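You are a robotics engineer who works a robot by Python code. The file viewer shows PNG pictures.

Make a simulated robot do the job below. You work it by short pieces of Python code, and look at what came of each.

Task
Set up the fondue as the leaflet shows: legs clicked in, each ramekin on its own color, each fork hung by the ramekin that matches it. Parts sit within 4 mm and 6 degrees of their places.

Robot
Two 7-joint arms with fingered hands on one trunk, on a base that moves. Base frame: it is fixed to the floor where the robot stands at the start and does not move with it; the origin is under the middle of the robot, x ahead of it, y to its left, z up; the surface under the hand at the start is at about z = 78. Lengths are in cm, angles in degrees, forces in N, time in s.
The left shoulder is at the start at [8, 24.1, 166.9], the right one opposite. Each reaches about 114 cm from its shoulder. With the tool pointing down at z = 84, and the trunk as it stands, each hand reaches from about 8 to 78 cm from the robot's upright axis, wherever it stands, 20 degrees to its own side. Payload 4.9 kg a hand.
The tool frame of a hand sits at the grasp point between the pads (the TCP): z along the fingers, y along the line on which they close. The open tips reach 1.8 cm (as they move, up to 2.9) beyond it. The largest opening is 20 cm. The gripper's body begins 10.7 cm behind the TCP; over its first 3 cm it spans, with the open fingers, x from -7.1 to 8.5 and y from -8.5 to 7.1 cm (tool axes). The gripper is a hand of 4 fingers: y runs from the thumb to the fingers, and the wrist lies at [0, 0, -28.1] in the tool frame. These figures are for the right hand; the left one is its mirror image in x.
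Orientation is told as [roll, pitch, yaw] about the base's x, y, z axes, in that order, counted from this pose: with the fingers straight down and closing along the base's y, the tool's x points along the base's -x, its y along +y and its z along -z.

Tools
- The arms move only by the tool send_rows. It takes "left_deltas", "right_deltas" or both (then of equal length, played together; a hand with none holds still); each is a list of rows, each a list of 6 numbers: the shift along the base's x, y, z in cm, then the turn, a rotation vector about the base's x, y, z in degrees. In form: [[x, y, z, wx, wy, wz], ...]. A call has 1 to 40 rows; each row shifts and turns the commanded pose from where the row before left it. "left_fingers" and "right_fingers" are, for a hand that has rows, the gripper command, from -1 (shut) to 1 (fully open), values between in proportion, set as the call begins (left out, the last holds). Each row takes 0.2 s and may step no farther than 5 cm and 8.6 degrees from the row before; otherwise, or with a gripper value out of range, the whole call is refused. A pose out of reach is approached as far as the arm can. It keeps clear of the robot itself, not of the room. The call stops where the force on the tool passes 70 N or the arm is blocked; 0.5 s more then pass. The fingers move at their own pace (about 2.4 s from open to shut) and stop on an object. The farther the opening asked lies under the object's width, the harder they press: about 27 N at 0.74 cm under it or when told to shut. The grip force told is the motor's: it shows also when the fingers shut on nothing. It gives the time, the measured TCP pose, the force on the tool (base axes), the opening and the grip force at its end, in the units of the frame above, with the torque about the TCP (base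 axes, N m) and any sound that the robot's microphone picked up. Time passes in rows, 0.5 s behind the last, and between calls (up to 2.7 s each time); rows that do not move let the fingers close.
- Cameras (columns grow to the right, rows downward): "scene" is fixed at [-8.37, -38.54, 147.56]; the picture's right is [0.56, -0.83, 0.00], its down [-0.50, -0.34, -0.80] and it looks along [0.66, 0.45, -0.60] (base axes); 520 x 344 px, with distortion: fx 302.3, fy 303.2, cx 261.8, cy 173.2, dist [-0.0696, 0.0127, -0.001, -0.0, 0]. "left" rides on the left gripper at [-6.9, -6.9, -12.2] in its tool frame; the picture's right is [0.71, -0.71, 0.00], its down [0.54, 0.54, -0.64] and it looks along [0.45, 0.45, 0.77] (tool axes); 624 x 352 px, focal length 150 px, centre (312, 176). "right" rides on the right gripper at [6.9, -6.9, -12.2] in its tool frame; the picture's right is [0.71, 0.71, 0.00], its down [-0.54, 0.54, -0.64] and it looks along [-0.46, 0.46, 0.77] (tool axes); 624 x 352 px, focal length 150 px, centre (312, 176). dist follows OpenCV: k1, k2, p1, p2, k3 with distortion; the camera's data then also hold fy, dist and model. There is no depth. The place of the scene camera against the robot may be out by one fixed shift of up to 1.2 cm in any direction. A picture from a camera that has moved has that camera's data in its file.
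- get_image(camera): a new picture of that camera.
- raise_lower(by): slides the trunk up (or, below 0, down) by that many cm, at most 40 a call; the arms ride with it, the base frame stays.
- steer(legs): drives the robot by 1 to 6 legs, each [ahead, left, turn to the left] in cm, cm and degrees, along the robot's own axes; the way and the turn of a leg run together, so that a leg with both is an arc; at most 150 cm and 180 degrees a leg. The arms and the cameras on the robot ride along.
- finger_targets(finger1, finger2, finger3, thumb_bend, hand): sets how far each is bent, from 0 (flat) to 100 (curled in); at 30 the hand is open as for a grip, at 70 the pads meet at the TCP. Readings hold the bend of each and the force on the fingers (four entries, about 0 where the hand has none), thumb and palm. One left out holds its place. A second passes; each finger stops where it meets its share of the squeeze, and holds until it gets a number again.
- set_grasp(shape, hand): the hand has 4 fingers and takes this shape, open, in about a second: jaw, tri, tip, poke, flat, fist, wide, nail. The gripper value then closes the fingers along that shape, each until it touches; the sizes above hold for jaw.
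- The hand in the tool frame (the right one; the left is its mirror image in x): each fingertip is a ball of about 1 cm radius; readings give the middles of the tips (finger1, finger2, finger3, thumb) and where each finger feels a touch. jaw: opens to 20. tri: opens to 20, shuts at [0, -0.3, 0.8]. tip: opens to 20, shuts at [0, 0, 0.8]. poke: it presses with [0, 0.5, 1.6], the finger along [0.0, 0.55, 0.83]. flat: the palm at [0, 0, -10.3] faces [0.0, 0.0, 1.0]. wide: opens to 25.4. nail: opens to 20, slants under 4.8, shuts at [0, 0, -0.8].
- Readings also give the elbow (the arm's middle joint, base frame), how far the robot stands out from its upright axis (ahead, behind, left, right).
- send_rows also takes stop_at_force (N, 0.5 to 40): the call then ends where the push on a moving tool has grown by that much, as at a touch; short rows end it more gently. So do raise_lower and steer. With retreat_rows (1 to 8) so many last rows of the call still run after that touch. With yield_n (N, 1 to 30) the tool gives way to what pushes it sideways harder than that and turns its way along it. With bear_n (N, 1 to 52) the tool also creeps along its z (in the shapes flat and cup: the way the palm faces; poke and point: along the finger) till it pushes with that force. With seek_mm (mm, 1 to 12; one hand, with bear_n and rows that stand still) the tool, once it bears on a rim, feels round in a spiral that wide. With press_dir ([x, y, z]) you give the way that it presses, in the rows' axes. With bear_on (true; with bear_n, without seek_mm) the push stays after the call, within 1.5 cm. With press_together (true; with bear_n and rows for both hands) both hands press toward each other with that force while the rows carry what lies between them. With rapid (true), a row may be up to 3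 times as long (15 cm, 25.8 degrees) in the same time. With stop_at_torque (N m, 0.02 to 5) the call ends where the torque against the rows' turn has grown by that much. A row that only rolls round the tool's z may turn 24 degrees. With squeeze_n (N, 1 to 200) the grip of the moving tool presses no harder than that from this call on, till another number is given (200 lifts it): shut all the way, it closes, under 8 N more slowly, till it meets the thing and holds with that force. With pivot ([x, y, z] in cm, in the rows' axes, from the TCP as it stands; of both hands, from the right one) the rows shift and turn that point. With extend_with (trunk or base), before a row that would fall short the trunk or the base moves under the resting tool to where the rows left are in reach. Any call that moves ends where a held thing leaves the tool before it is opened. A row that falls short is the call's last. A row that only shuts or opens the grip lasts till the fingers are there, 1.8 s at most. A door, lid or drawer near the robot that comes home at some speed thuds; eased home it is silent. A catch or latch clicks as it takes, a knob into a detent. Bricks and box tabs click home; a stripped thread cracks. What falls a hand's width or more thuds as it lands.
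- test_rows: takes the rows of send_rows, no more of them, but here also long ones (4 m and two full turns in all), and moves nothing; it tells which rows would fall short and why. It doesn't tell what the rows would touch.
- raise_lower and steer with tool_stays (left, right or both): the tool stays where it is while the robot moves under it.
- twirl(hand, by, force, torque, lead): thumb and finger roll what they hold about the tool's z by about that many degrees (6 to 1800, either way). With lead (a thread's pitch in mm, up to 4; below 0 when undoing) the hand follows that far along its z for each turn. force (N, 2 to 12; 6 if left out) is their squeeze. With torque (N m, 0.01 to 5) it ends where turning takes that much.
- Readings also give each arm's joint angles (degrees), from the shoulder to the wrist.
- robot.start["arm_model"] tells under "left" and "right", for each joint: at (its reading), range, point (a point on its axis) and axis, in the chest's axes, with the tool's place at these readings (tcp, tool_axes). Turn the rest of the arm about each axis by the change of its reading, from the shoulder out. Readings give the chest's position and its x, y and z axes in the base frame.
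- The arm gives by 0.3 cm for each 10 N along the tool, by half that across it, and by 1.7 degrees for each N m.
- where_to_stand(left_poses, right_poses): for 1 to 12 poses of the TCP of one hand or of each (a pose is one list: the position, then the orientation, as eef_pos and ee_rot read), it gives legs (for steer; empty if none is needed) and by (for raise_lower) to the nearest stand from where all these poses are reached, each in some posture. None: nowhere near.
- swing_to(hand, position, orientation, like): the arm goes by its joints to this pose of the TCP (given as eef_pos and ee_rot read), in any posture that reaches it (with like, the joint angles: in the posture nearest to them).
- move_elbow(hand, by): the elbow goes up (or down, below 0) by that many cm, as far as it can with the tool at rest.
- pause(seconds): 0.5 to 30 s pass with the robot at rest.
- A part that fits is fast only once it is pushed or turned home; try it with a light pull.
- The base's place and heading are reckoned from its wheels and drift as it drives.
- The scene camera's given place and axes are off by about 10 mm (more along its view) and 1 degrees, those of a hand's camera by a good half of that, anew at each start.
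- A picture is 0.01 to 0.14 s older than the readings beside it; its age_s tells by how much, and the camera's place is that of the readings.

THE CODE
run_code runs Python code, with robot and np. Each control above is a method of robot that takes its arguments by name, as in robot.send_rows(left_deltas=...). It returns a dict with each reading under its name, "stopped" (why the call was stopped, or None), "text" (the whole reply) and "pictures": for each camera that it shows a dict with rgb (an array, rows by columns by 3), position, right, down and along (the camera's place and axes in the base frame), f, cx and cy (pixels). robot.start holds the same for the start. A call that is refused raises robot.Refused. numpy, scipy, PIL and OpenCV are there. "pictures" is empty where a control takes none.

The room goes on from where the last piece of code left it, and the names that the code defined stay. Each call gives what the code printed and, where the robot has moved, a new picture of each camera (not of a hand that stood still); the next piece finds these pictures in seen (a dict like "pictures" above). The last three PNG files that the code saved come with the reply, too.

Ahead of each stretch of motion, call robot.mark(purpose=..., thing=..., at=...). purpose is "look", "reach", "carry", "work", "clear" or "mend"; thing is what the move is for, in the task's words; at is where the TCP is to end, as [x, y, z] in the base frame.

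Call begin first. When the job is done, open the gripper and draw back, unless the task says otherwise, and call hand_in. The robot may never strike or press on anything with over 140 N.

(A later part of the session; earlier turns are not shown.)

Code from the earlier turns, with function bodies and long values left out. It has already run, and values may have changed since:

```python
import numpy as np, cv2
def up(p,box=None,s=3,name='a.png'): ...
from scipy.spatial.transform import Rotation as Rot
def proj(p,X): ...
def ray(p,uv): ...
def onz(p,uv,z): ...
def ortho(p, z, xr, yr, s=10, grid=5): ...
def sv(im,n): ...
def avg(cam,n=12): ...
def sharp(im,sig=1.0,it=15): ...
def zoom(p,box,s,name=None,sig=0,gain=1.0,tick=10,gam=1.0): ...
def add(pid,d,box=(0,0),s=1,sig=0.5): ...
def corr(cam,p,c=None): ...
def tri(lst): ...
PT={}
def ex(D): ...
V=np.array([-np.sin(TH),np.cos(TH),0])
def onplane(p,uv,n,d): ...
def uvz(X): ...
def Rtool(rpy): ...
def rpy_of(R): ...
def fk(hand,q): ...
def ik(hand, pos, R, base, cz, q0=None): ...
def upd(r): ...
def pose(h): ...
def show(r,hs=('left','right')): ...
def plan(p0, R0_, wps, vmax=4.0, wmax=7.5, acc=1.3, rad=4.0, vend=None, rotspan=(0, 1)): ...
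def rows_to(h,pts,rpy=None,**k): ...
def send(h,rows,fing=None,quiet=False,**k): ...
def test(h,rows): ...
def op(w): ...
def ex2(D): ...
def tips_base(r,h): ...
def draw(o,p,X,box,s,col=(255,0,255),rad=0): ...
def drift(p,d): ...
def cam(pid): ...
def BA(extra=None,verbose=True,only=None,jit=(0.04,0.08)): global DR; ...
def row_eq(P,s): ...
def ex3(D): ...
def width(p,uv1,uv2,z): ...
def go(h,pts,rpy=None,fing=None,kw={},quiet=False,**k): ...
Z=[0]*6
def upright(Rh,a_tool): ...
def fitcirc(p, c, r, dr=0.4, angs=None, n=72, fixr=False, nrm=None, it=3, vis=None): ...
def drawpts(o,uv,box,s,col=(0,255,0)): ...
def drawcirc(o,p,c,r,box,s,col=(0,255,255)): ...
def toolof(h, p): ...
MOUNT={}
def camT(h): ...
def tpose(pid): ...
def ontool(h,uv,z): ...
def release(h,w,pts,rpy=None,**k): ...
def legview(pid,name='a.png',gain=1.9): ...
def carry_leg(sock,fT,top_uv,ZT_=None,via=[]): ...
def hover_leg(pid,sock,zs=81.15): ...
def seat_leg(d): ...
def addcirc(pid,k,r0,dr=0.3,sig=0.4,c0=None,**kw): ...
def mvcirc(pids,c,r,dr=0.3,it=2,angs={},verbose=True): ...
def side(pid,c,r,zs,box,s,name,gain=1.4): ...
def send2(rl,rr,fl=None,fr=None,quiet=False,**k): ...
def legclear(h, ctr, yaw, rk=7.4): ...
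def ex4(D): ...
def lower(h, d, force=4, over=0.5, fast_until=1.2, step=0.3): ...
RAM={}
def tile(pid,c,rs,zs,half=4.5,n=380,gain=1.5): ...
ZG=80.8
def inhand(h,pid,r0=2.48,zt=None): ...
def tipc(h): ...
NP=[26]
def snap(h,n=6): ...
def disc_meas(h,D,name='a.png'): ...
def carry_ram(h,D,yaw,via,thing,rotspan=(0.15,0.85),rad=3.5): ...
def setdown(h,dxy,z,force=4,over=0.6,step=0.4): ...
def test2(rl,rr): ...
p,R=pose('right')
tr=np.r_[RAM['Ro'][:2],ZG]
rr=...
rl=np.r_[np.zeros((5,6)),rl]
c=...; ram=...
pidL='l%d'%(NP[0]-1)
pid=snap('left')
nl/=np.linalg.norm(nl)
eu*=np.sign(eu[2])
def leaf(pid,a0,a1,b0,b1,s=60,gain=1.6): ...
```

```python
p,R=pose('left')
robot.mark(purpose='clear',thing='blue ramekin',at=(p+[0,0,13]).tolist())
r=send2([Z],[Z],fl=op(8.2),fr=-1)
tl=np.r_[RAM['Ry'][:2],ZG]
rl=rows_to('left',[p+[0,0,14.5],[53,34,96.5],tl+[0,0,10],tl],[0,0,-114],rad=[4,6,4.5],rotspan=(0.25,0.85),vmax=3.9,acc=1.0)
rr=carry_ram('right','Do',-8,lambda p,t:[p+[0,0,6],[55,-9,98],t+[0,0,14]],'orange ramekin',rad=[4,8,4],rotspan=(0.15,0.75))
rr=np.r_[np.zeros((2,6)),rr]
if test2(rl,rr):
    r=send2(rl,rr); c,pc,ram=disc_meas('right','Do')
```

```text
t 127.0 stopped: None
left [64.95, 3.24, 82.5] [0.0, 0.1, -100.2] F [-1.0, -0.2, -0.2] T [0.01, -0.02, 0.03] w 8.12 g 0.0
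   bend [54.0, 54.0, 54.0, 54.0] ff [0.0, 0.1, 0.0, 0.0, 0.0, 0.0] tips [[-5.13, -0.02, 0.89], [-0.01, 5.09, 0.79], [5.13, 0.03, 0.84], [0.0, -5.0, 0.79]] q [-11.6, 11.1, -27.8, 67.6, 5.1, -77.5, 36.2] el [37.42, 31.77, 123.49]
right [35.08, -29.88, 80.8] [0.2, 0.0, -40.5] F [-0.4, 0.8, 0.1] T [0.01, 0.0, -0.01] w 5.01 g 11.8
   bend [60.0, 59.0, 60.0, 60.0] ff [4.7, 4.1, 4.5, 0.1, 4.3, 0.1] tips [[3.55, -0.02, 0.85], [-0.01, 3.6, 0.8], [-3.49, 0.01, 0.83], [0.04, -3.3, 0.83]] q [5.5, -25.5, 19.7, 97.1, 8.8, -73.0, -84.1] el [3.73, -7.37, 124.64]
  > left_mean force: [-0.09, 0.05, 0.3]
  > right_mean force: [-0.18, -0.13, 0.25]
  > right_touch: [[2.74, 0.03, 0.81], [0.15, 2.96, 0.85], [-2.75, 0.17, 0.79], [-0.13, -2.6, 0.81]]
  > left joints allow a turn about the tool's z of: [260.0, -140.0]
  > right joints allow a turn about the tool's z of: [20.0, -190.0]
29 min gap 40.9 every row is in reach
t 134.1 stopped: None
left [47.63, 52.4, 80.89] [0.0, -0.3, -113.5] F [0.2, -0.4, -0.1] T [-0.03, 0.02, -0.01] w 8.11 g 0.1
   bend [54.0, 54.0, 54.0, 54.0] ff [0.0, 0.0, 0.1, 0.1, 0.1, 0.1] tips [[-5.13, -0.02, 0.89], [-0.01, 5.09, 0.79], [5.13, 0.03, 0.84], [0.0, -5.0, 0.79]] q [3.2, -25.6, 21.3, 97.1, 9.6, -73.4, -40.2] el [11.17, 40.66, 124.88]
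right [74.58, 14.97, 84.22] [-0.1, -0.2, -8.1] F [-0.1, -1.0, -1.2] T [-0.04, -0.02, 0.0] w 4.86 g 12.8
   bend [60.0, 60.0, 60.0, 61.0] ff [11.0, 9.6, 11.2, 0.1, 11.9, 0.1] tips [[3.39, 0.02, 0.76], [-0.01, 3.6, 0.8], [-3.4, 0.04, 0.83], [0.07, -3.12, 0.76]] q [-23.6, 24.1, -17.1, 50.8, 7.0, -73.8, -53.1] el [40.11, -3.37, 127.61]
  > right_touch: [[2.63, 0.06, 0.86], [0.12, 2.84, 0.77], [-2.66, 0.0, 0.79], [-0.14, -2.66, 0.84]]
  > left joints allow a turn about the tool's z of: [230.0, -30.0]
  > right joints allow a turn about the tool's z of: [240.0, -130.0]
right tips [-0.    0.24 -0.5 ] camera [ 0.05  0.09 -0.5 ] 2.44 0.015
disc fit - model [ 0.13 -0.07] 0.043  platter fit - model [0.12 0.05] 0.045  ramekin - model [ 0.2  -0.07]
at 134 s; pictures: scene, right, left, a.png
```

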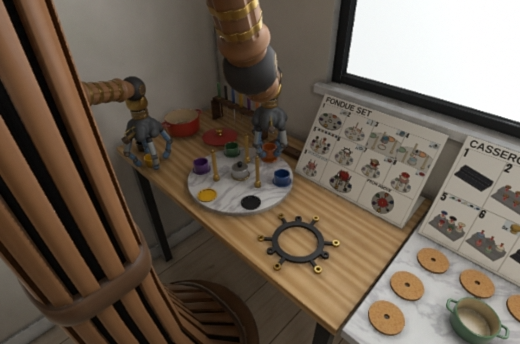

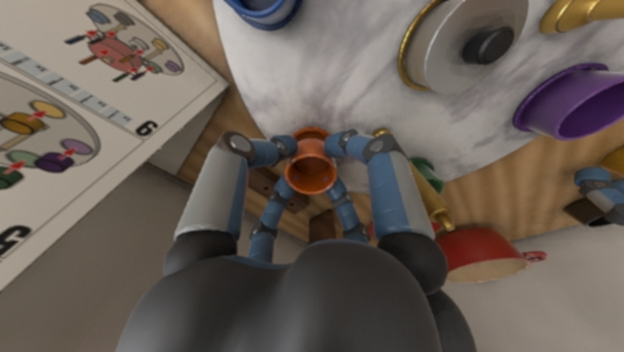

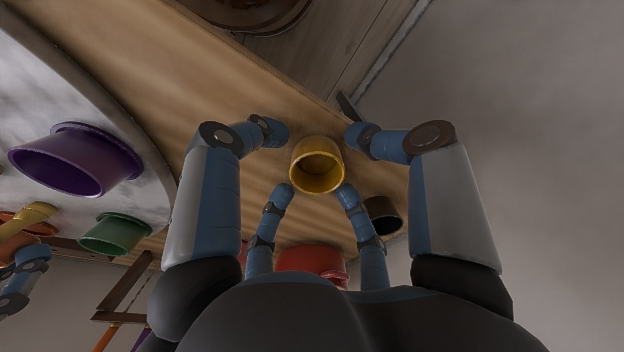

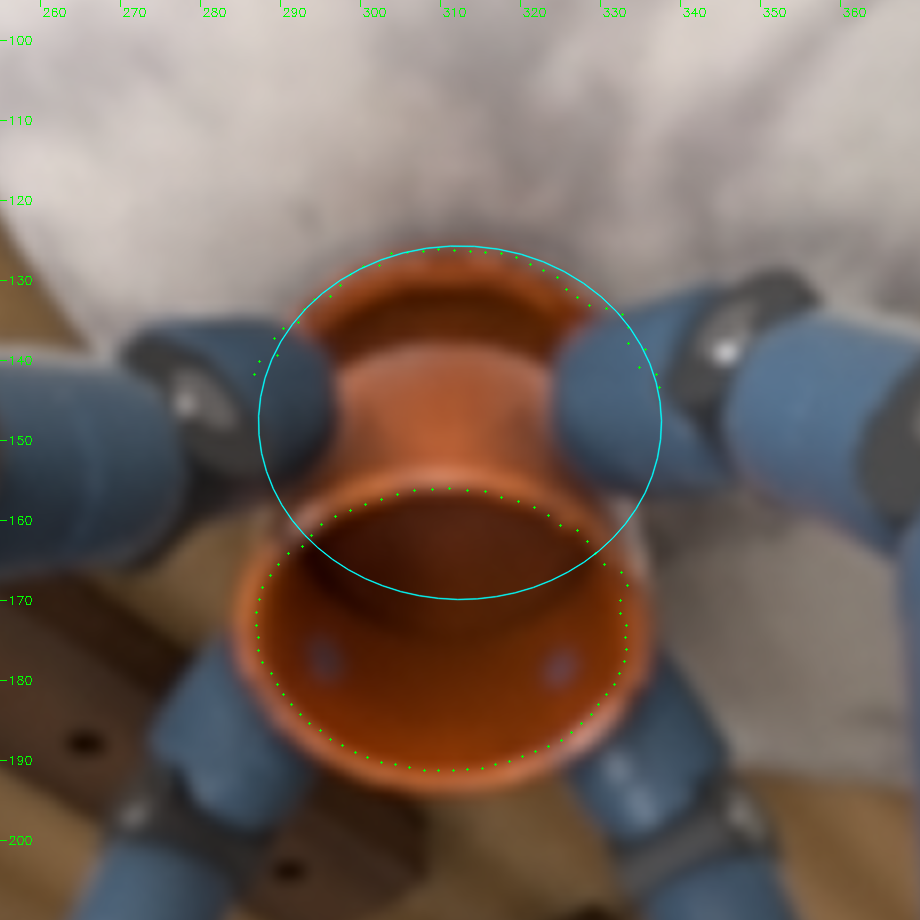

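```python
r=setdown('right',[-0.07,0.02],82.5)
pid=snap('right'); zoom(cam(pid),(255,95,370,210),6,'b.png',0,1.5)
if r['stopped'] and r['right_eef_pos'][2]<82.72:
    p,R=pose('right')
    robot.mark(purpose='clear',thing='orange ramekin',at=(p+[0,0,13]).tolist())
    r=send2([Z],[Z],fl=-1,fr=op(8.2),quiet=True)
    rr=rows_to('right',[p+[0,0,14.5],[60,-6,96.5],[48,-23,91]],[0,0,-16.3],rad=[4,8],rotspan=(0.25,0.95),vmax=3.9,acc=1.0)
    rl=carry_ram('left','Dy',-114,lambda p,t:[p+[0,0,6],[39,36,89],t+[-1.0,0,5]],'yellow ramekin',rad=[3.5,6,3])
    print((pose('left')[0]+np.cumsum(rl[:,:3],0)).round(1).tolist())
```

```text
t 135.8 stopped: stopped in row 6 (right hand): the force on the tool changed by as much as was asked; the commanded pose now lies on the row's line, as far along as the tool got
right [74.51, 14.96, 82.59] [-0.1, -0.1, -8.1] F [-1.4, -1.4, 0.1] T [-0.03, 0.02, 0.05] w 4.87 g 11.8
   bend [60.0, 60.0, 60.0, 60.0] ff [12.0, 9.9, 11.1, 0.1, 13.1, 0.0] tips [[3.39, 0.02, 0.76], [-0.01, 3.6, 0.8], [-3.4, 0.04, 0.83], [0.07, -3.12, 0.76]] q [-24.2, 25.3, -17.1, 46.5, 7.4, -70.8, -53.1] el [40.87, -2.68, 127.95]
  > right_touch: [[2.74, -0.16, 0.74], [0.1, 2.87, 0.81], [-2.73, -0.02, 0.82], [-0.11, -2.67, 0.83]]
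  > right joints allow a turn about the tool's z of: [240.0, -130.0]
  > stopped in row 6 (right hand): the force on the tool changed by as much as was asked; the commanded pose now lies on the row's line, as far along as the tool got
[[47.7, 52.4, 81.3], [47.7, 52.4, 82.6], [47.6, 52.3, 84.7], [46.8, 50.7, 86.9], [45.2, 47.8, 87.5], [43.7, 44.9, 87.9], [42.1, 41.9, 88.2], [40.7, 38.8, 88.6], [40.1, 35.5, 88.9], [40.2, 32.2, 89.1], [41.0, 28.9, 89.1], [41.9, 25.6, 89.2], [42.8, 22.4, 89.2], [43.7, 20.1, 87.9], [44.2, 19.8, 85.9], [44.4, 19.8, 84.7], [44.5, 19.8, 84.3]]
at 138 s; pictures: scene, right, left, b.png
```

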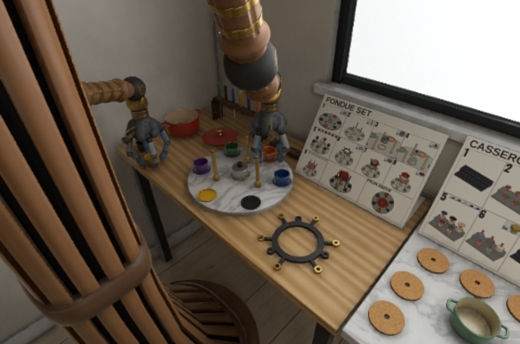

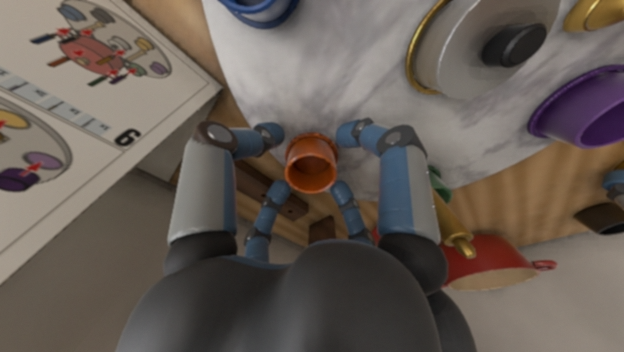

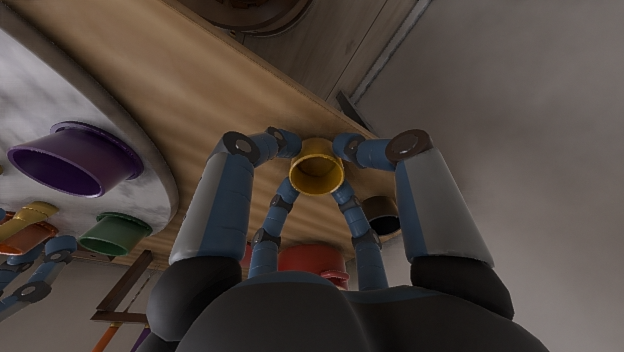

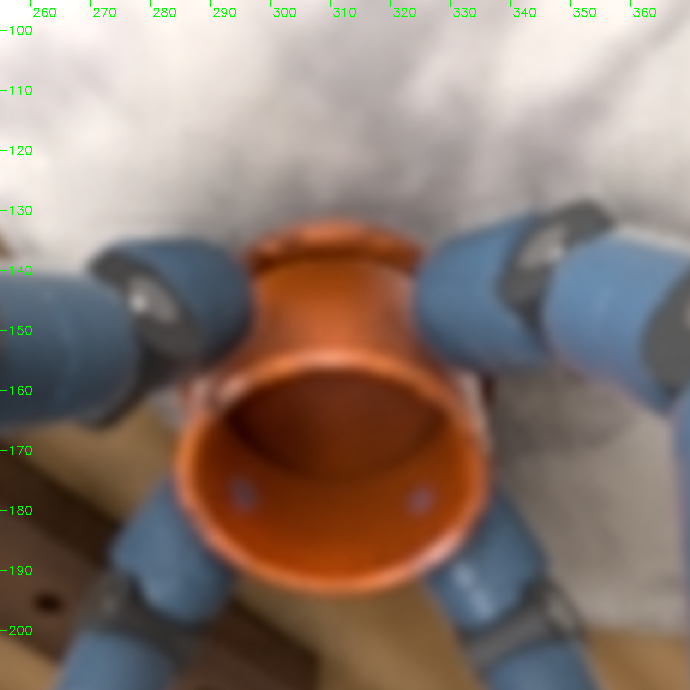

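```python
def handpts(h,rt):
    # sample points (tool frame) and radii of fingers, palm and camera
    rk=np.interp(rt,[1.3,3.2,5.4,11],[5.7,6.8,8.1,8.9]); rd=np.interp(rt,[1.3,3.2,5.4,11],[3.4,5.2,6.7,10.3])
    pl=np.array([[rt+0.2,0.8],[rd,-1.0],[rk,-4.6],[5.3,-10.5]]); t=np.linspace(0,3,22); pr=np.c_[np.interp(t,range(4),pl[:,0]),np.interp(t,range(4),pl[:,1])]
    P=[np.c_[pr[:,0]*cx,pr[:,0]*cy,pr[:,1]] for cx,cy in[(1,0),(0,1),(-1,0),(0,-1)]]; P=np.vstack(P); Rr=np.full(len(P),1.25)
    A=np.arange(8)*np.pi/4; P=np.r_[P,np.c_[4.5*np.cos(A),4.5*np.sin(A),0*A-12],[MOUNT[h][0]*[1.08,1.08,1.05]]]; Rr=np.r_[Rr,[2.2]*8,[2.3]]
    return P,Rr
POSTS={s:(PT[s][:2],79.4,92.2,0.7) for s in('SA','SB','SC')}   # upright cylinders: xy, z0, z1, radius
def clearance(h,rows,rt,extra=None,posts=None,start=None):
    p,R=pose(h) if start is None else start; P,Rr=handpts(h,rt); best={}
    if extra is not None: P=np.r_[P,extra[0]]; Rr=np.r_[Rr,extra[1]]
    for i,row in enumerate(np.asarray(rows,float)):
        for k in range(4):
            p=p+row[:3]/4; R=Rot.from_rotvec(np.radians(row[3:])/4).as_matrix()@R; W=p+P@R.T
            for n,(c,z0,z1,rc) in (posts or POSTS).items():
                dr=np.maximum(np.linalg.norm(W[:,:2]-c,axis=1)-rc,0); dz=np.maximum(0,np.maximum(W[:,2]-z1,z0-W[:,2])); g=(np.hypot(dr,dz)-Rr).min()
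                if g<best.get(n,(99,))[0]: best[n]=(round(float(g),1),i)
    return best
for k in 'pgbo': POSTS['ram_'+k]=(PT['D'+k][:2],79.4,83.0,2.8)
print(clearance('left',rl,3.5),clearance('right',rr,5.1))
if test2(rl,rr):
    robot.mark(purpose='carry',thing='yellow ramekin',at=[44.5,19.8,82.5])
    r=send2(rl,rr); c,pc,ram=disc_meas('left','Dy')
```

```text
{'SA': (2.8, 12), 'SB': (9.0, 16), 'SC': (15.4, 16), 'ram_p': (6.5, 16), 'ram_g': (18.8, 16), 'ram_b': (16.6, 16), 'ram_o': (20.5, 16)} {'SA': (13.5, 0), 'SB': (4.6, 8), 'SC': (2.4, 0), 'ram_p': (16.4, 0), 'ram_g': (5.9, 0), 'ram_b': (6.0, 0), 'ram_o': (1.2, 1)}
20 min gap 34.5 every row is in reach
t 142.6 stopped: None
left [44.4, 19.73, 84.31] [0.0, 0.0, -114.0] F [0.0, -0.3, 0.2] T [0.01, 0.0, 0.01] w 4.91 g 11.9
   bend [61.0, 60.0, 60.0, 60.0] ff [12.7, 10.8, 11.3, 0.0, 11.2, 0.0] tips [[-3.34, -0.04, 0.86], [-0.04, 3.54, 0.82], [3.52, 0.12, 0.77], [-0.03, -3.31, 0.86]] q [2.9, -27.2, -20.7, 103.0, -9.6, -77.5, 2.6] el [9.36, 38.06, 125.32]
right [47.84, -22.93, 90.76] [0.1, 0.2, -16.1] F [0.2, -0.2, 0.1] T [-0.02, -0.01, 0.01] w 8.05 g 0.0
   bend [54.0, 54.0, 54.0, 54.0] ff [0.0, 0.0, 0.0, 0.1, 0.0, 0.0] tips [[4.99, 0.03, 0.86], [-0.01, 5.1, 0.82], [-5.06, -0.04, 0.84], [-0.04, -5.11, 0.82]] q [2.6, -18.2, 9.2, 107.9, 2.9, -90.1, -93.8] el [9.11, -8.81, 123.04]
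  > left_touch: [[-2.62, -0.07, 0.79], [0.02, 2.82, 0.84], [2.81, 0.1, 0.83], [0.02, -2.56, 0.81]]
  > left joints allow a turn about the tool's z of: [230.0, 0.0]
  > right joints allow a turn about the tool's z of: [310.0, -150.0]
left tips [ 0.09  0.12 -0.5 ] camera [ 0.12  0.01 -0.5 ] 2.45 0.02
disc fit - model [0.11 0.12] 0.02  platter fit - model [-0.03  0.09] 0.083  ramekin - model [ 0.16 -0.13]
at 143 s; pictures: scene, right, left, a.png
```

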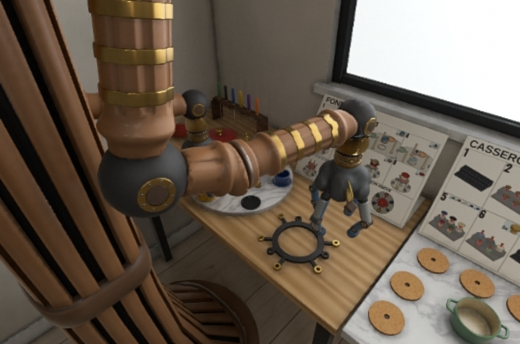

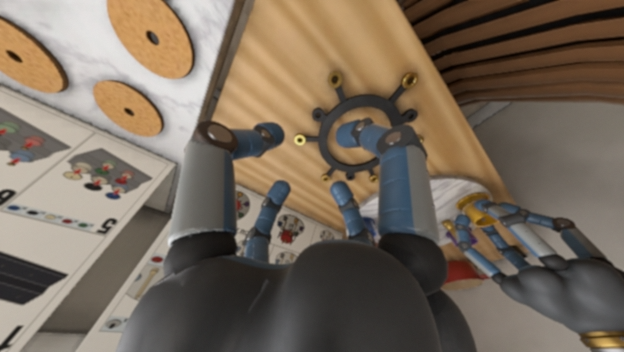

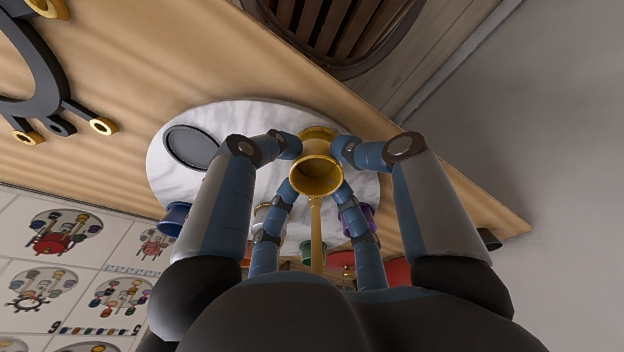

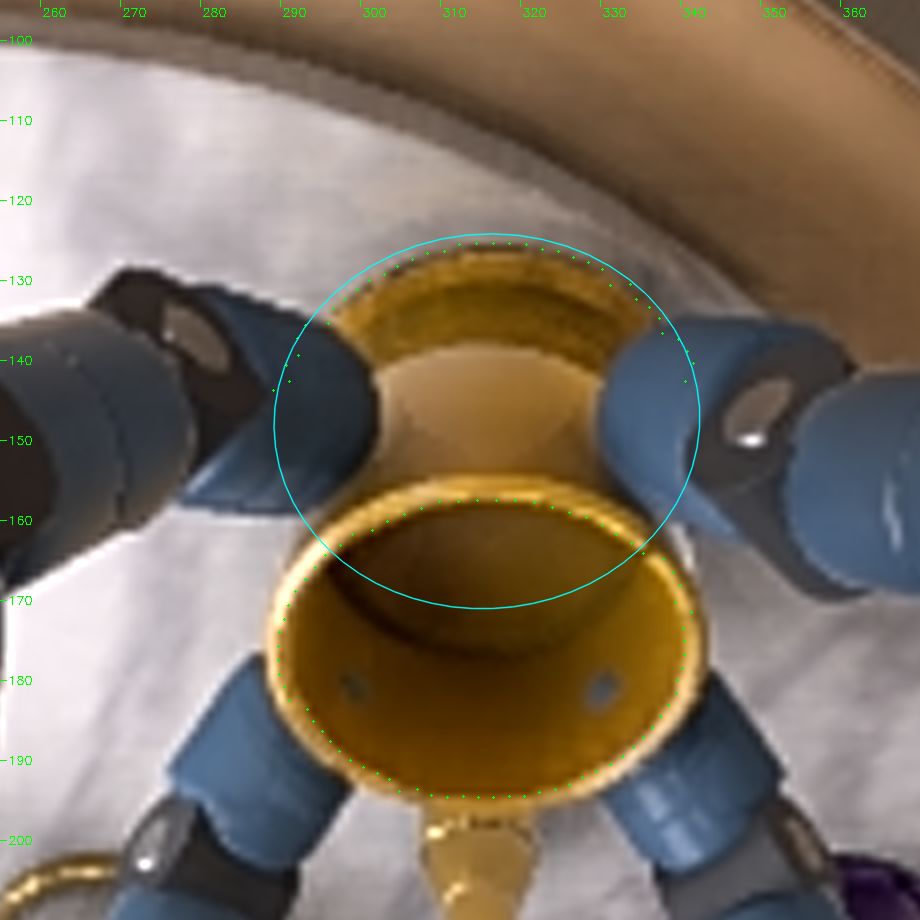

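```python
r=setdown('left',[-0.08,0.22],82.55)
pid=snap('left'); zoom(cam(pid),(255,95,370,210),5,'c.png',0,1.5)
o1=zoom(cam('l2'),(250,110,340,190),8,None,0,1.5); o2=zoom(cam('l0'),(135,55,250,157),6.27,None,0,1.5); sv(np.hstack([o1[:639],o2[:639]]),'a.png')
zoom(cam('l6'),(445,145,605,245),8,'b.png',0,1.5)
```

```text
t 144.4 stopped: stopped in row 6 (left hand): the force on the tool changed by as much as was asked; the commanded pose now lies on the row's line, as far along as the tool got
left [44.32, 20.08, 82.67] [0.0, 0.0, -114.0] F [-0.6, 0.0, -0.6] T [-0.01, 0.02, 0.03] w 4.91 g 12.1
   bend [61.0, 60.0, 60.0, 60.0] ff [13.4, 10.9, 11.6, 0.0, 11.6, 0.0] tips [[-3.16, 0.05, 0.84], [-0.04, 3.54, 0.82], [3.52, 0.12, 0.77], [-0.03, -3.31, 0.86]] q [2.9, -26.8, -20.3, 100.4, -9.3, -75.3, 2.5] el [9.59, 37.78, 125.07]
  > left_touch: [[-2.62, 0.06, 0.8], [0.08, 2.73, 0.82], [2.76, 0.08, 0.75], [0.01, -2.63, 0.8]]
  > left joints allow a turn about the tool's z of: [230.0, 0.0]
  > stopped in row 6 (left hand): the force on the tool changed by as much as was asked; the commanded pose now lies on the row's line, as far along as the tool got
at 144 s; pictures: scene, left, c.png, a.png, b.png
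```

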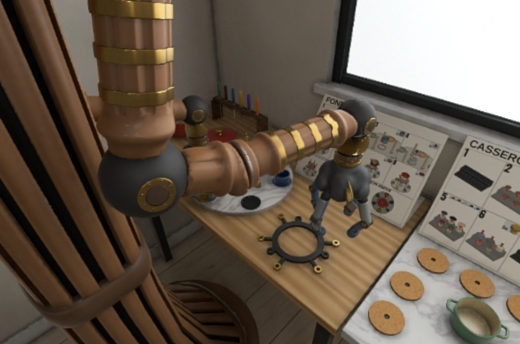

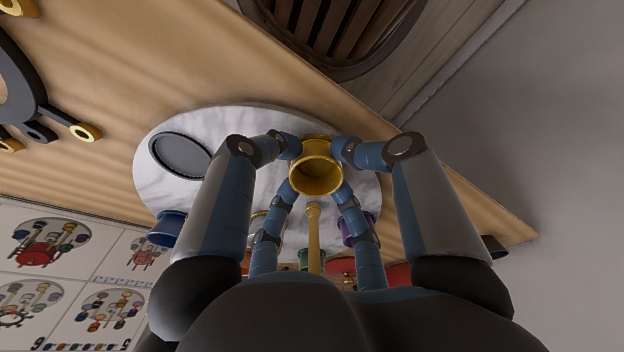

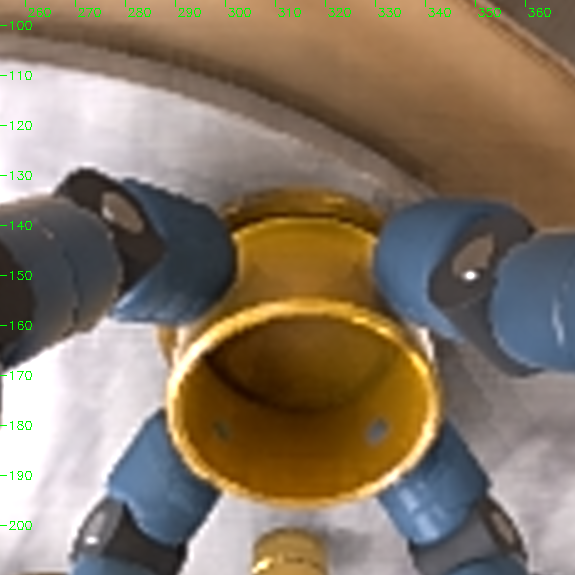

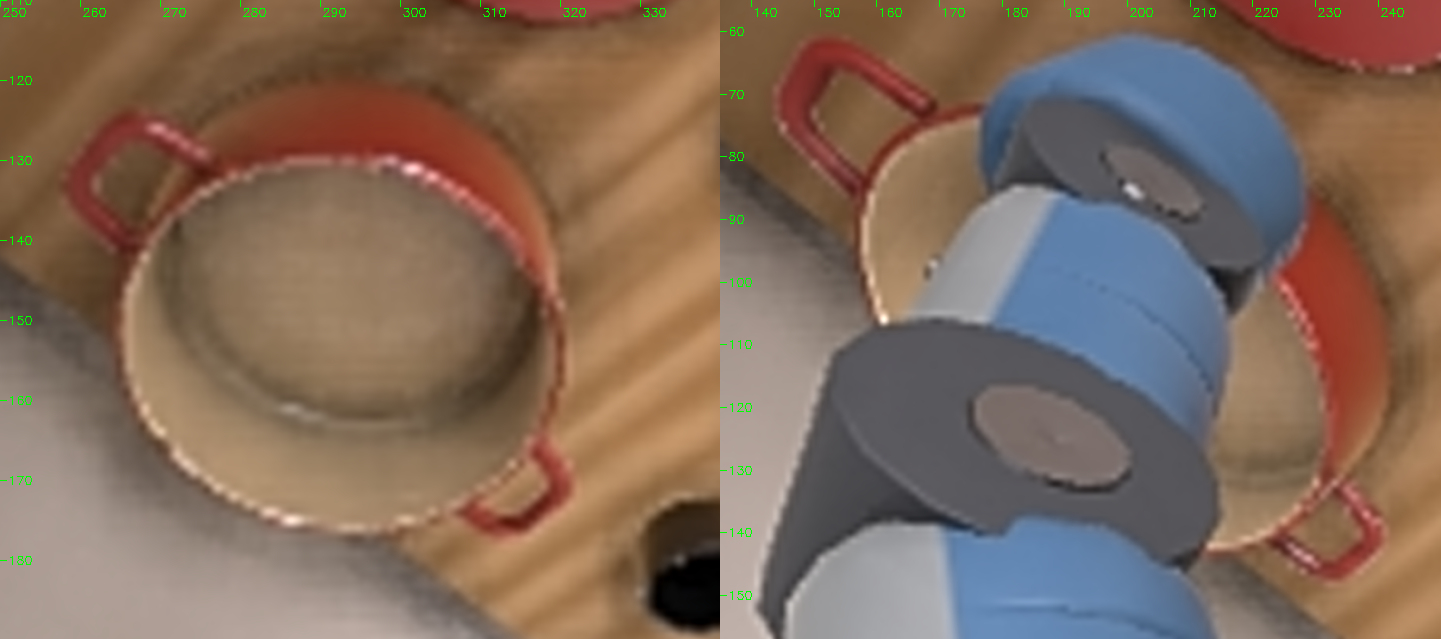

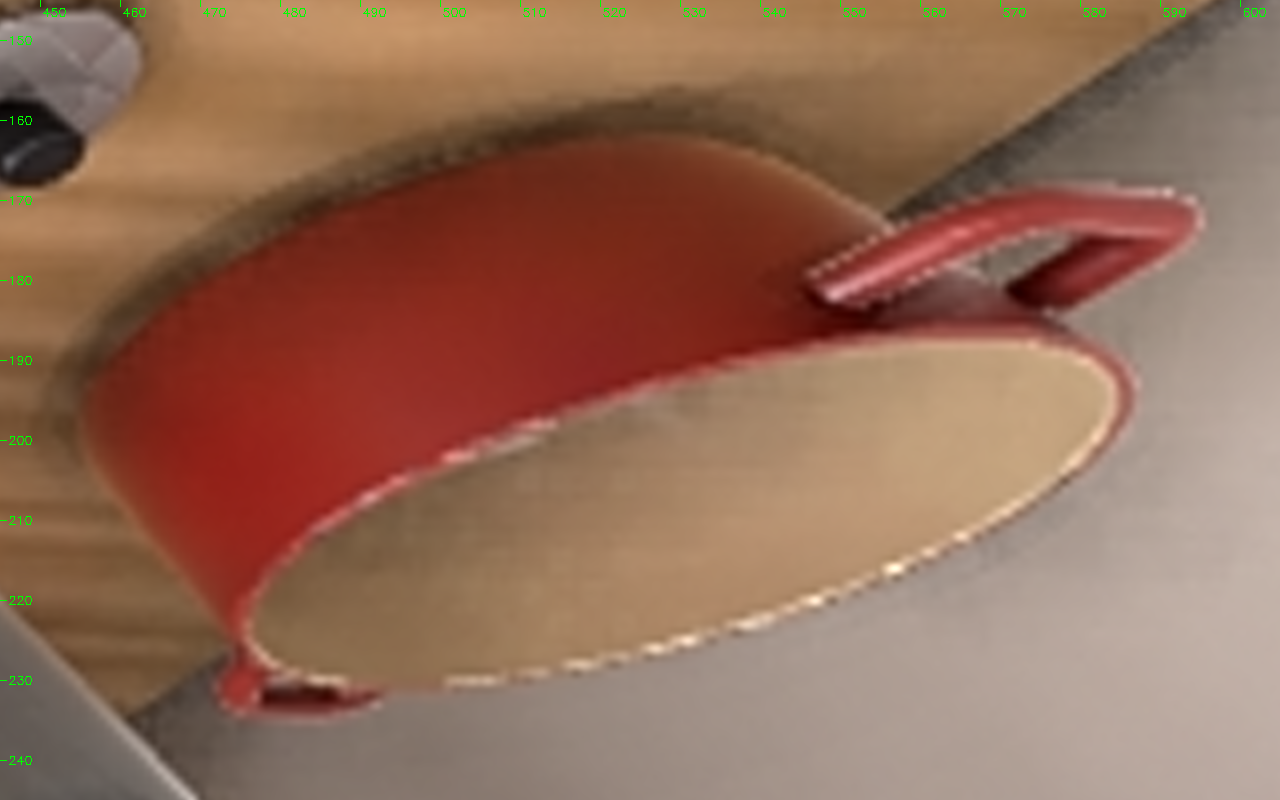

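```python
c0=tri([(cam('l2'),(250+343/8,110+347/8)),(cam('l6'),(445+685/8,145+512/8)),(cam('s0'),(150+281/9,75+370/9))]); print(c0)
potc,potr=mvcirc(['l2','l6','l22','s0'],c0,7.0,0.6,it=3)
H1=tri([(cam('l2'),(250+98/8,110+152/8)),(cam('l0'),(135+(808-720)/6.27,55+77/6.27)),(cam('s0'),(150+441/9,75+318/9))])
H2=tri([(cam('l2'),(250+541/8,110+507/8)),(cam('l0'),(135+(1354-720)/6.27,55+549/6.27)),(cam('l6'),(445+1110/8,145+212/8)),(cam('s0'),(150+120/9,75+448/9))])
print(H1,H2,(H1+H2)/2,np.degrees(np.arctan2(*(H1-H2)[[1,0]])),np.linalg.norm(H1-H2)/2)
lidc,lidr=mvcirc(['l0','l2','l14','l15','s0'],np.r_[PT['lidk'][:2],78.7],7.3,0.6,it=3)
lidk,lkr=mvcirc(['l0','l2','l3'],PT['lidk'],1.7,0.4,it=3)
T1=[tile(p_,potc,[7.3,7.0,6.0],[potc[2],78.3,77.8],10.5,500) for p_ in ['l2','l6','s0']]
T2=[tile(p_,lidc,[lidr,lkr,lkr],[lidc[2],lidk[2]-0.7,lidk[2]],8,500) for p_ in ['l14','l11','s0']]
sv(np.vstack([np.hstack(T1),np.hstack(T2)]),'a.png')
```

```text
[73.08925694 61.90024265 84.74070998]
[73.16 61.5  85.14] 7.485 [('l2', [73.13, 61.62], np.float64(7.57), np.float64(0.049)), ('l6', [73.38, 61.51], np.float64(7.57), np.float64(0.099)), ('l22', [72.89, 61.29], np.float64(7.38), np.float64(0.119)), ('s0', [73.16, 61.41], np.float64(7.4), np.float64(0.129))]
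[83.18249852 60.15326502 84.24186691] [63.49979861 62.86594865 84.55315922] [73.34114857 61.50960684 84.39751307] -7.847109971550777 9.935595490735501
[77.6  43.37 78.79] 7.75 [('l0', [77.55, 43.44], np.float64(7.77), np.float64(0.063)), ('l2', [77.62, 43.36], np.float64(7.78), np.float64(0.038)), ('l14', [77.54, 43.31], np.float64(7.73), np.float64(0.029)), ('l15', [77.54, 43.26], np.float64(7.71), np.float64(0.041)), ('s0', [77.82, 43.52], np.float64(7.75), np.float64(0.122))]
[77.62 43.41 81.74] 1.62 [('l0', [77.59, 43.44], np.float64(1.6), np.float64(0.046)), ('l2', [77.6, 43.36], np.float64(1.65), np.float64(0.037)), ('l3', [77.67, 43.41], np.float64(1.62), np.float64(0.033))]
at 144 s; pictures: a.png
```

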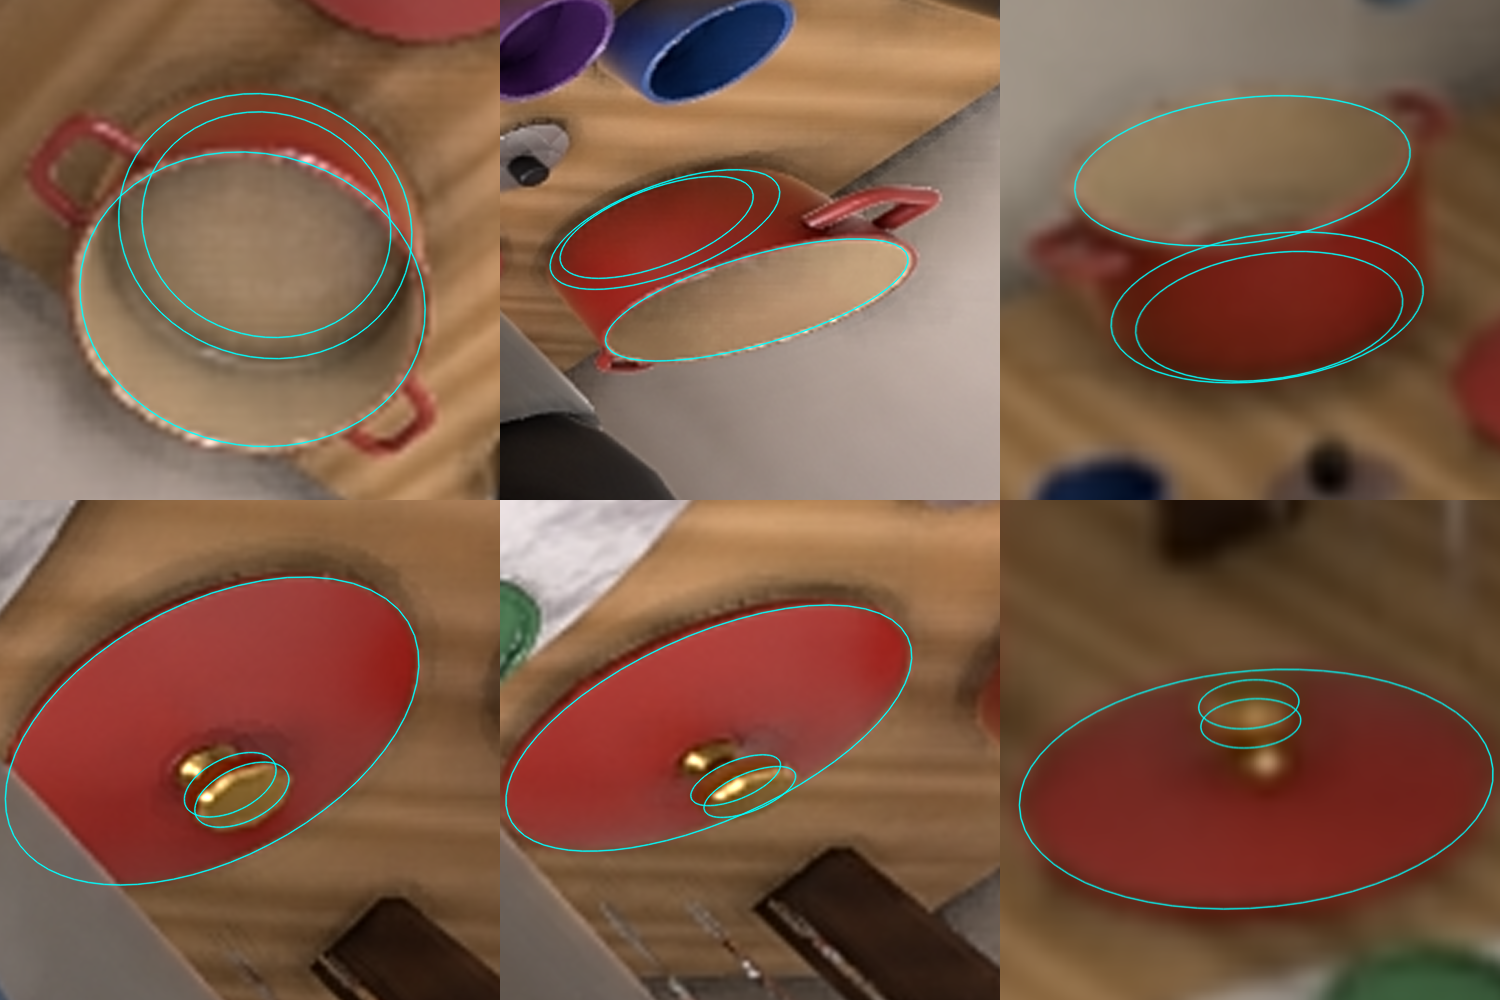

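```python
p,R=pose('left')
robot.mark(purpose='clear',thing='yellow ramekin',at=(p+[0,0,6]).tolist())
r=send('left',[Z],op(8.2),quiet=True)
pid=snap('left'); zoom(cam(pid),(255,95,370,210),5,'c.png',0,1.5)
POSTS['ram_y']=(PT['Dy'][:2],79.4,83.0,2.8); POSTS['pot']=(potc[:2],77.8,85.2,7.7); POSTS['poth']=(H2[:2]+[1.5,-0.2],84,85,2.2); POSTS['black']=(RAM['Rk'][:2],77.8,81.3,2.8)
tl=np.r_[RAM['Rk'][:2],ZG]
rl=rows_to('left',[p+[0,0,8],[42.5,30,91],tl+[0,0,10],tl],[0,0,-130],rad=[4,6,4.5],rotspan=(0.35,0.85),vmax=3.9,acc=1.0)
cl=clearance('left',rl,5.1); print(cl)
if min(v[0] for v in cl.values())>0.7:
    robot.mark(purpose='reach',thing='black ramekin',at=tl.tolist())
    r=send('left',rl)
    r=send('left',[Z],-1)
    del POSTS['black']
    rl=carry_ram('left','Dk',-114,lambda p,t:[p+[0,0,6],[52,42,98],t+[0,0,14]],'black ramekin',rad=[4,8,4],rotspan=(0.15,0.75))
    ramx=(np.array([[0,0,0.5]]),np.array([3.6])); cl=clearance('left',rl,3.5,ramx); print(cl)
    if min(v[0] for v in cl.values())>0.7 and test2(rl,[Z]):
        r=send('left',rl); c,pc,ram=disc_meas('left','Dk')
```

```text
{'SA': (1.3, 5), 'SB': (8.5, 2), 'SC': (14.7, 3), 'ram_p': (5.1, 0), 'ram_g': (17.6, 8), 'ram_b': (15.6, 0), 'ram_o': (19.5, 0), 'ram_y': (1.0, 1), 'pot': (5.6, 19), 'poth': (3.6, 19), 'black': (1.2, 18)}
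t 151.0 stopped: None
left [52.67, 64.28, 81.02] [-0.1, 0.0, -130.0] F [-0.6, 0.3, 1.0] T [0.01, -0.03, -0.02] w 8.17 g 0.0
   bend [54.0, 54.0, 54.0, 54.0] ff [0.0, 0.0, 0.0, 0.0, 0.0, 0.0] tips [[-5.11, -0.03, 0.81], [0.05, 5.09, 0.82], [5.09, 0.02, 0.83], [-0.01, -5.11, 0.81]] q [-9.0, -13.9, 47.6, 85.5, 10.4, -76.2, -71.6] el [19.63, 43.01, 122.78]
  > left joints allow a turn about the tool's z of: [180.0, -250.0]
t 152.7 stopped: None
left [52.85, 64.33, 80.82] [-0.1, 0.0, -130.0] F [-0.1, 0.1, 0.1] T [0.0, 0.01, 0.0] w 4.91 g 11.7
   bend [60.0, 59.0, 60.0, 61.0] ff [7.0, 7.8, 7.2, 0.0, 7.9, 0.0] tips [[-3.44, 0.01, 0.71], [-0.05, 3.89, 0.81], [3.5, 0.07, 0.77], [0.04, -3.15, 0.81]] q [-9.0, -13.8, 47.8, 85.3, 10.4, -76.1, -71.8] el [19.63, 43.01, 122.78]
  > left_mean force: [-0.05, 0.21, 0.23]
  > left_touch: [[-2.69, 0.07, 0.82], [-0.07, 3.2, 0.78], [2.76, 0.23, 0.79], [0.04, -2.45, 0.81]]
  > right_mean force: [0.19, 0.03, 0.11]
  > left joints allow a turn about the tool's z of: [180.0, -250.0]
{'SA': (2.0, 16), 'SB': (3.4, 26), 'SC': (12.2, 16), 'ram_p': (11.0, 13), 'ram_g': (17.3, 13), 'ram_b': (6.6, 26), 'ram_o': (18.8, 26), 'ram_y': (7.9, 26), 'pot': (6.1, 0), 'poth': (3.9, 0)}
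27 min gap 28.7 every row is in reach
t 159.1 stopped: None
left [49.75, 5.81, 84.21] [0.0, -0.2, -114.0] F [0.3, -0.7, -0.2] T [-0.01, 0.0, 0.02] w 4.91 g 11.9
   bend [61.0, 59.0, 60.0, 61.0] ff [9.5, 11.4, 10.5, 0.0, 10.0, 0.0] tips [[-3.44, 0.01, 0.71], [0.02, 3.8, 0.77], [3.52, 0.03, 0.82], [0.04, -3.15, 0.81]] q [-13.1, -7.9, -27.4, 89.2, -3.6, -82.0, 25.4] el [23.37, 36.88, 122.0]
  > left_touch: [[-2.69, 0.2, 0.59], [-0.11, 3.22, 0.76], [2.81, 0.21, 0.72], [0.1, -2.41, 0.78]]
  > left joints allow a turn about the tool's z of: [200.0, -150.0]
left tips [ 0.04  0.32 -0.5 ] camera [ 0.18  0.47 -0.5 ] 2.56 0.033
disc fit - model [-0.15 -0.01] 0.021  platter fit - model [-0.24 -0.03] 0.104  ramekin - model [-0.03 -0.04]
at 159 s; pictures: scene, left, c.png, a.png
```

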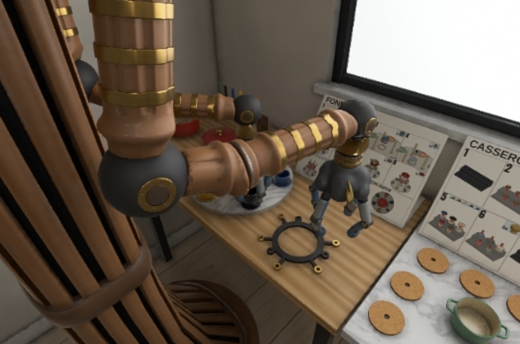

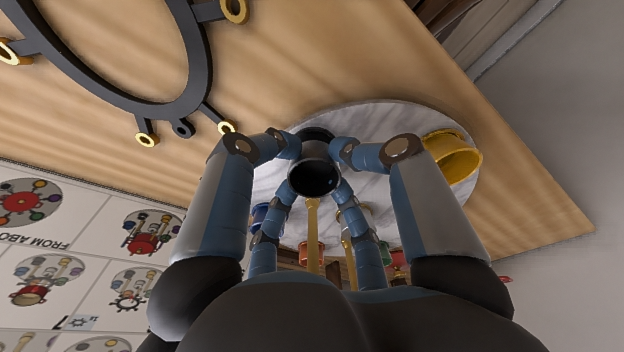

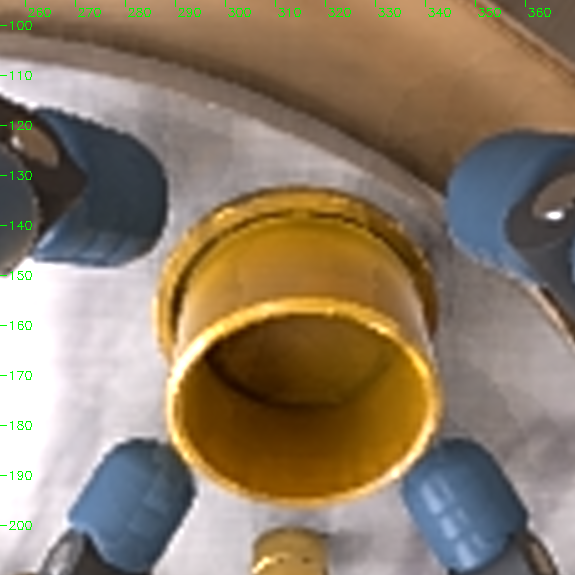

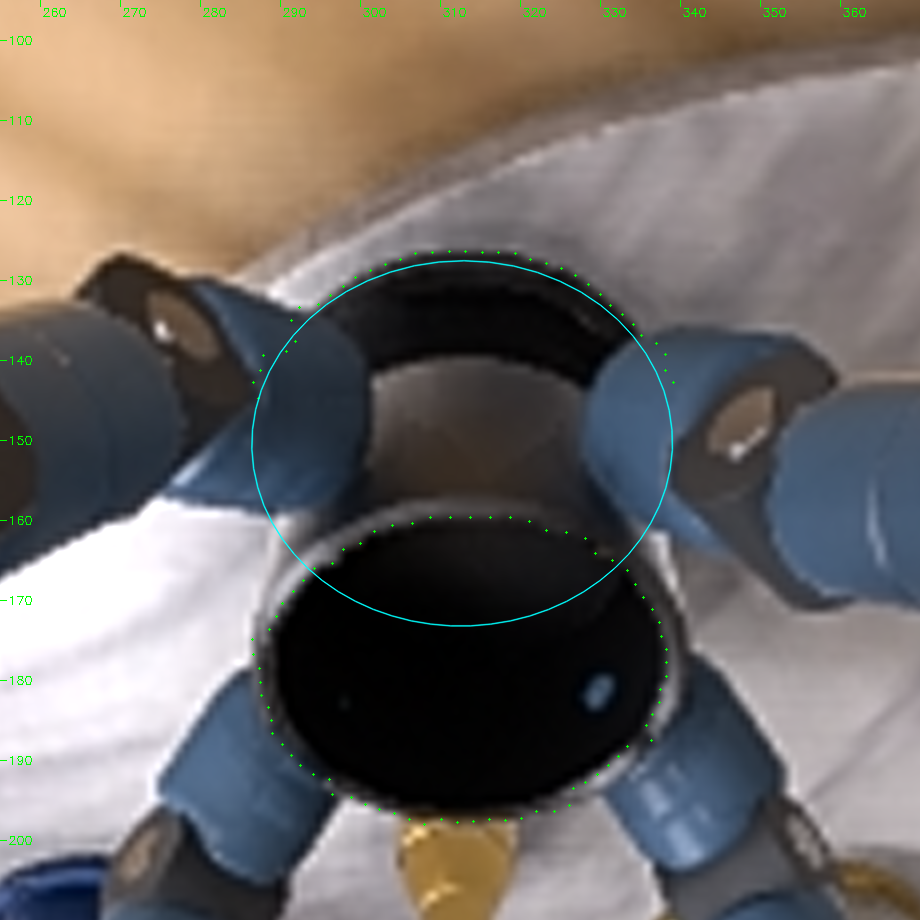

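```python
pidK='l%d'%(NP[0]-1)
r=setdown('left',[-0.08,0.02],82.55)
pid=snap('left'); zoom(cam(pid),(255,95,370,210),5,'c.png',0,1.5)
pidR=snap('right',8)
for p_,ks in [(pidR,['E4','E5','E6','E1']),(pidK,['E1','E2','E3','E6']),('r16',['E6','E1','E3']),('r17',['E6']),('r23',['E4','E5','E6','E3']),('r25',['E4','E6']),('l6',['E3','E2','E1','E6'])]:
    q=cam(p_)
    for k in ks:
        uv=proj(q,PT[k])
        if 8<uv[0]<616 and 6<uv[1]<340:
            c,rr_,e,_=fitcirc(q,PT[k],0.55,0.3)
            if abs(rr_-0.55)<0.1 and e<0.04: add(p_,{k:proj(q,c)},sig=0.5)
            print(p_,k,(c-PT[k])[:2].round(2),round(rr_,2),round(e,3))
sv(np.hstack([ortho(cam(p_),78.55,(33,59),(-27,-1),28,0) for p_ in['l11','r2']]),'a.png')
sv(np.hstack([ortho(cam(p_),78.55,(33,59),(-27,-1),28,0) for p_ in[pidK,pidR]]),'b.png')
```

```text
t 160.9 stopped: stopped in row 6 (left hand): the force on the tool changed by as much as was asked; the commanded pose now lies on the row's line, as far along as the tool got
left [49.66, 5.83, 82.66] [0.0, -0.2, -114.0] F [-1.6, -0.6, -0.2] T [0.02, 0.01, -0.03] w 4.83 g 11.7
   bend [61.0, 59.0, 60.0, 62.0] ff [10.9, 12.3, 11.1, 0.0, 10.8, 0.0] tips [[-3.44, 0.01, 0.71], [0.02, 3.8, 0.77], [3.52, 0.03, 0.82], [0.04, -3.15, 0.81]] q [-13.2, -7.4, -27.6, 86.5, -3.4, -79.8, 25.8] el [23.74, 36.64, 122.11]
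  > left_touch: [[-2.7, 0.13, 0.74], [-0.22, 3.21, 0.74], [2.81, 0.24, 0.8], [0.14, -2.37, 0.75]]
  > left joints allow a turn about the tool's z of: [200.0, -150.0]
  > stopped in row 6 (left hand): the force on the tool changed by as much as was asked; the commanded pose now lies on the row's line, as far along as the tool got
r40 E4 [-0.16 -0.08] 0.44 0.013
r40 E5 [-0.15 -0.11] 0.44 0.015
r40 E6 [-0.07 -0.07] 0.4 0.008
r40 E1 [ 0.15 -0.08] 0.33 0.014
l38 E1 [-0.04 -0.08] 0.54 0.015
l38 E2 [-0.13 -0.03] 0.52 0.021
l38 E3 [-0.2  -0.02] 0.55 0.008
r16 E6 [0.03 0.02] 0.48 0.014
r16 E1 [ 0.17 -0.25] 0.7 0.021
r16 E3 [-0.04  0.08] 0.56 0.054
r17 E6 [-0.09 -0.16] 0.5 0.022
r23 E4 [-0.03  0.08] 0.47 0.022
r23 E5 [-0.01  0.  ] 0.46 0.014
r23 E6 [ 0.05 -0.02] 0.35 0.023
r23 E3 [ 0.08 -0.  ] 0.55 0.034
r25 E4 [-0.08 -0.05] 0.5 0.015
r25 E6 [ 0.18 -0.18] 0.41 0.029
l6 E3 [ 0.06 -0.17] 0.54 0.023
l6 E2 [ 0.1  -0.15] 0.5 0.023
l6 E1 [ 0.19 -0.18] 0.47 0.041
l6 E6 [0.22 0.07] 0.74 0.053
at 161 s; pictures: scene, left, c.png, a.png, b.png
```

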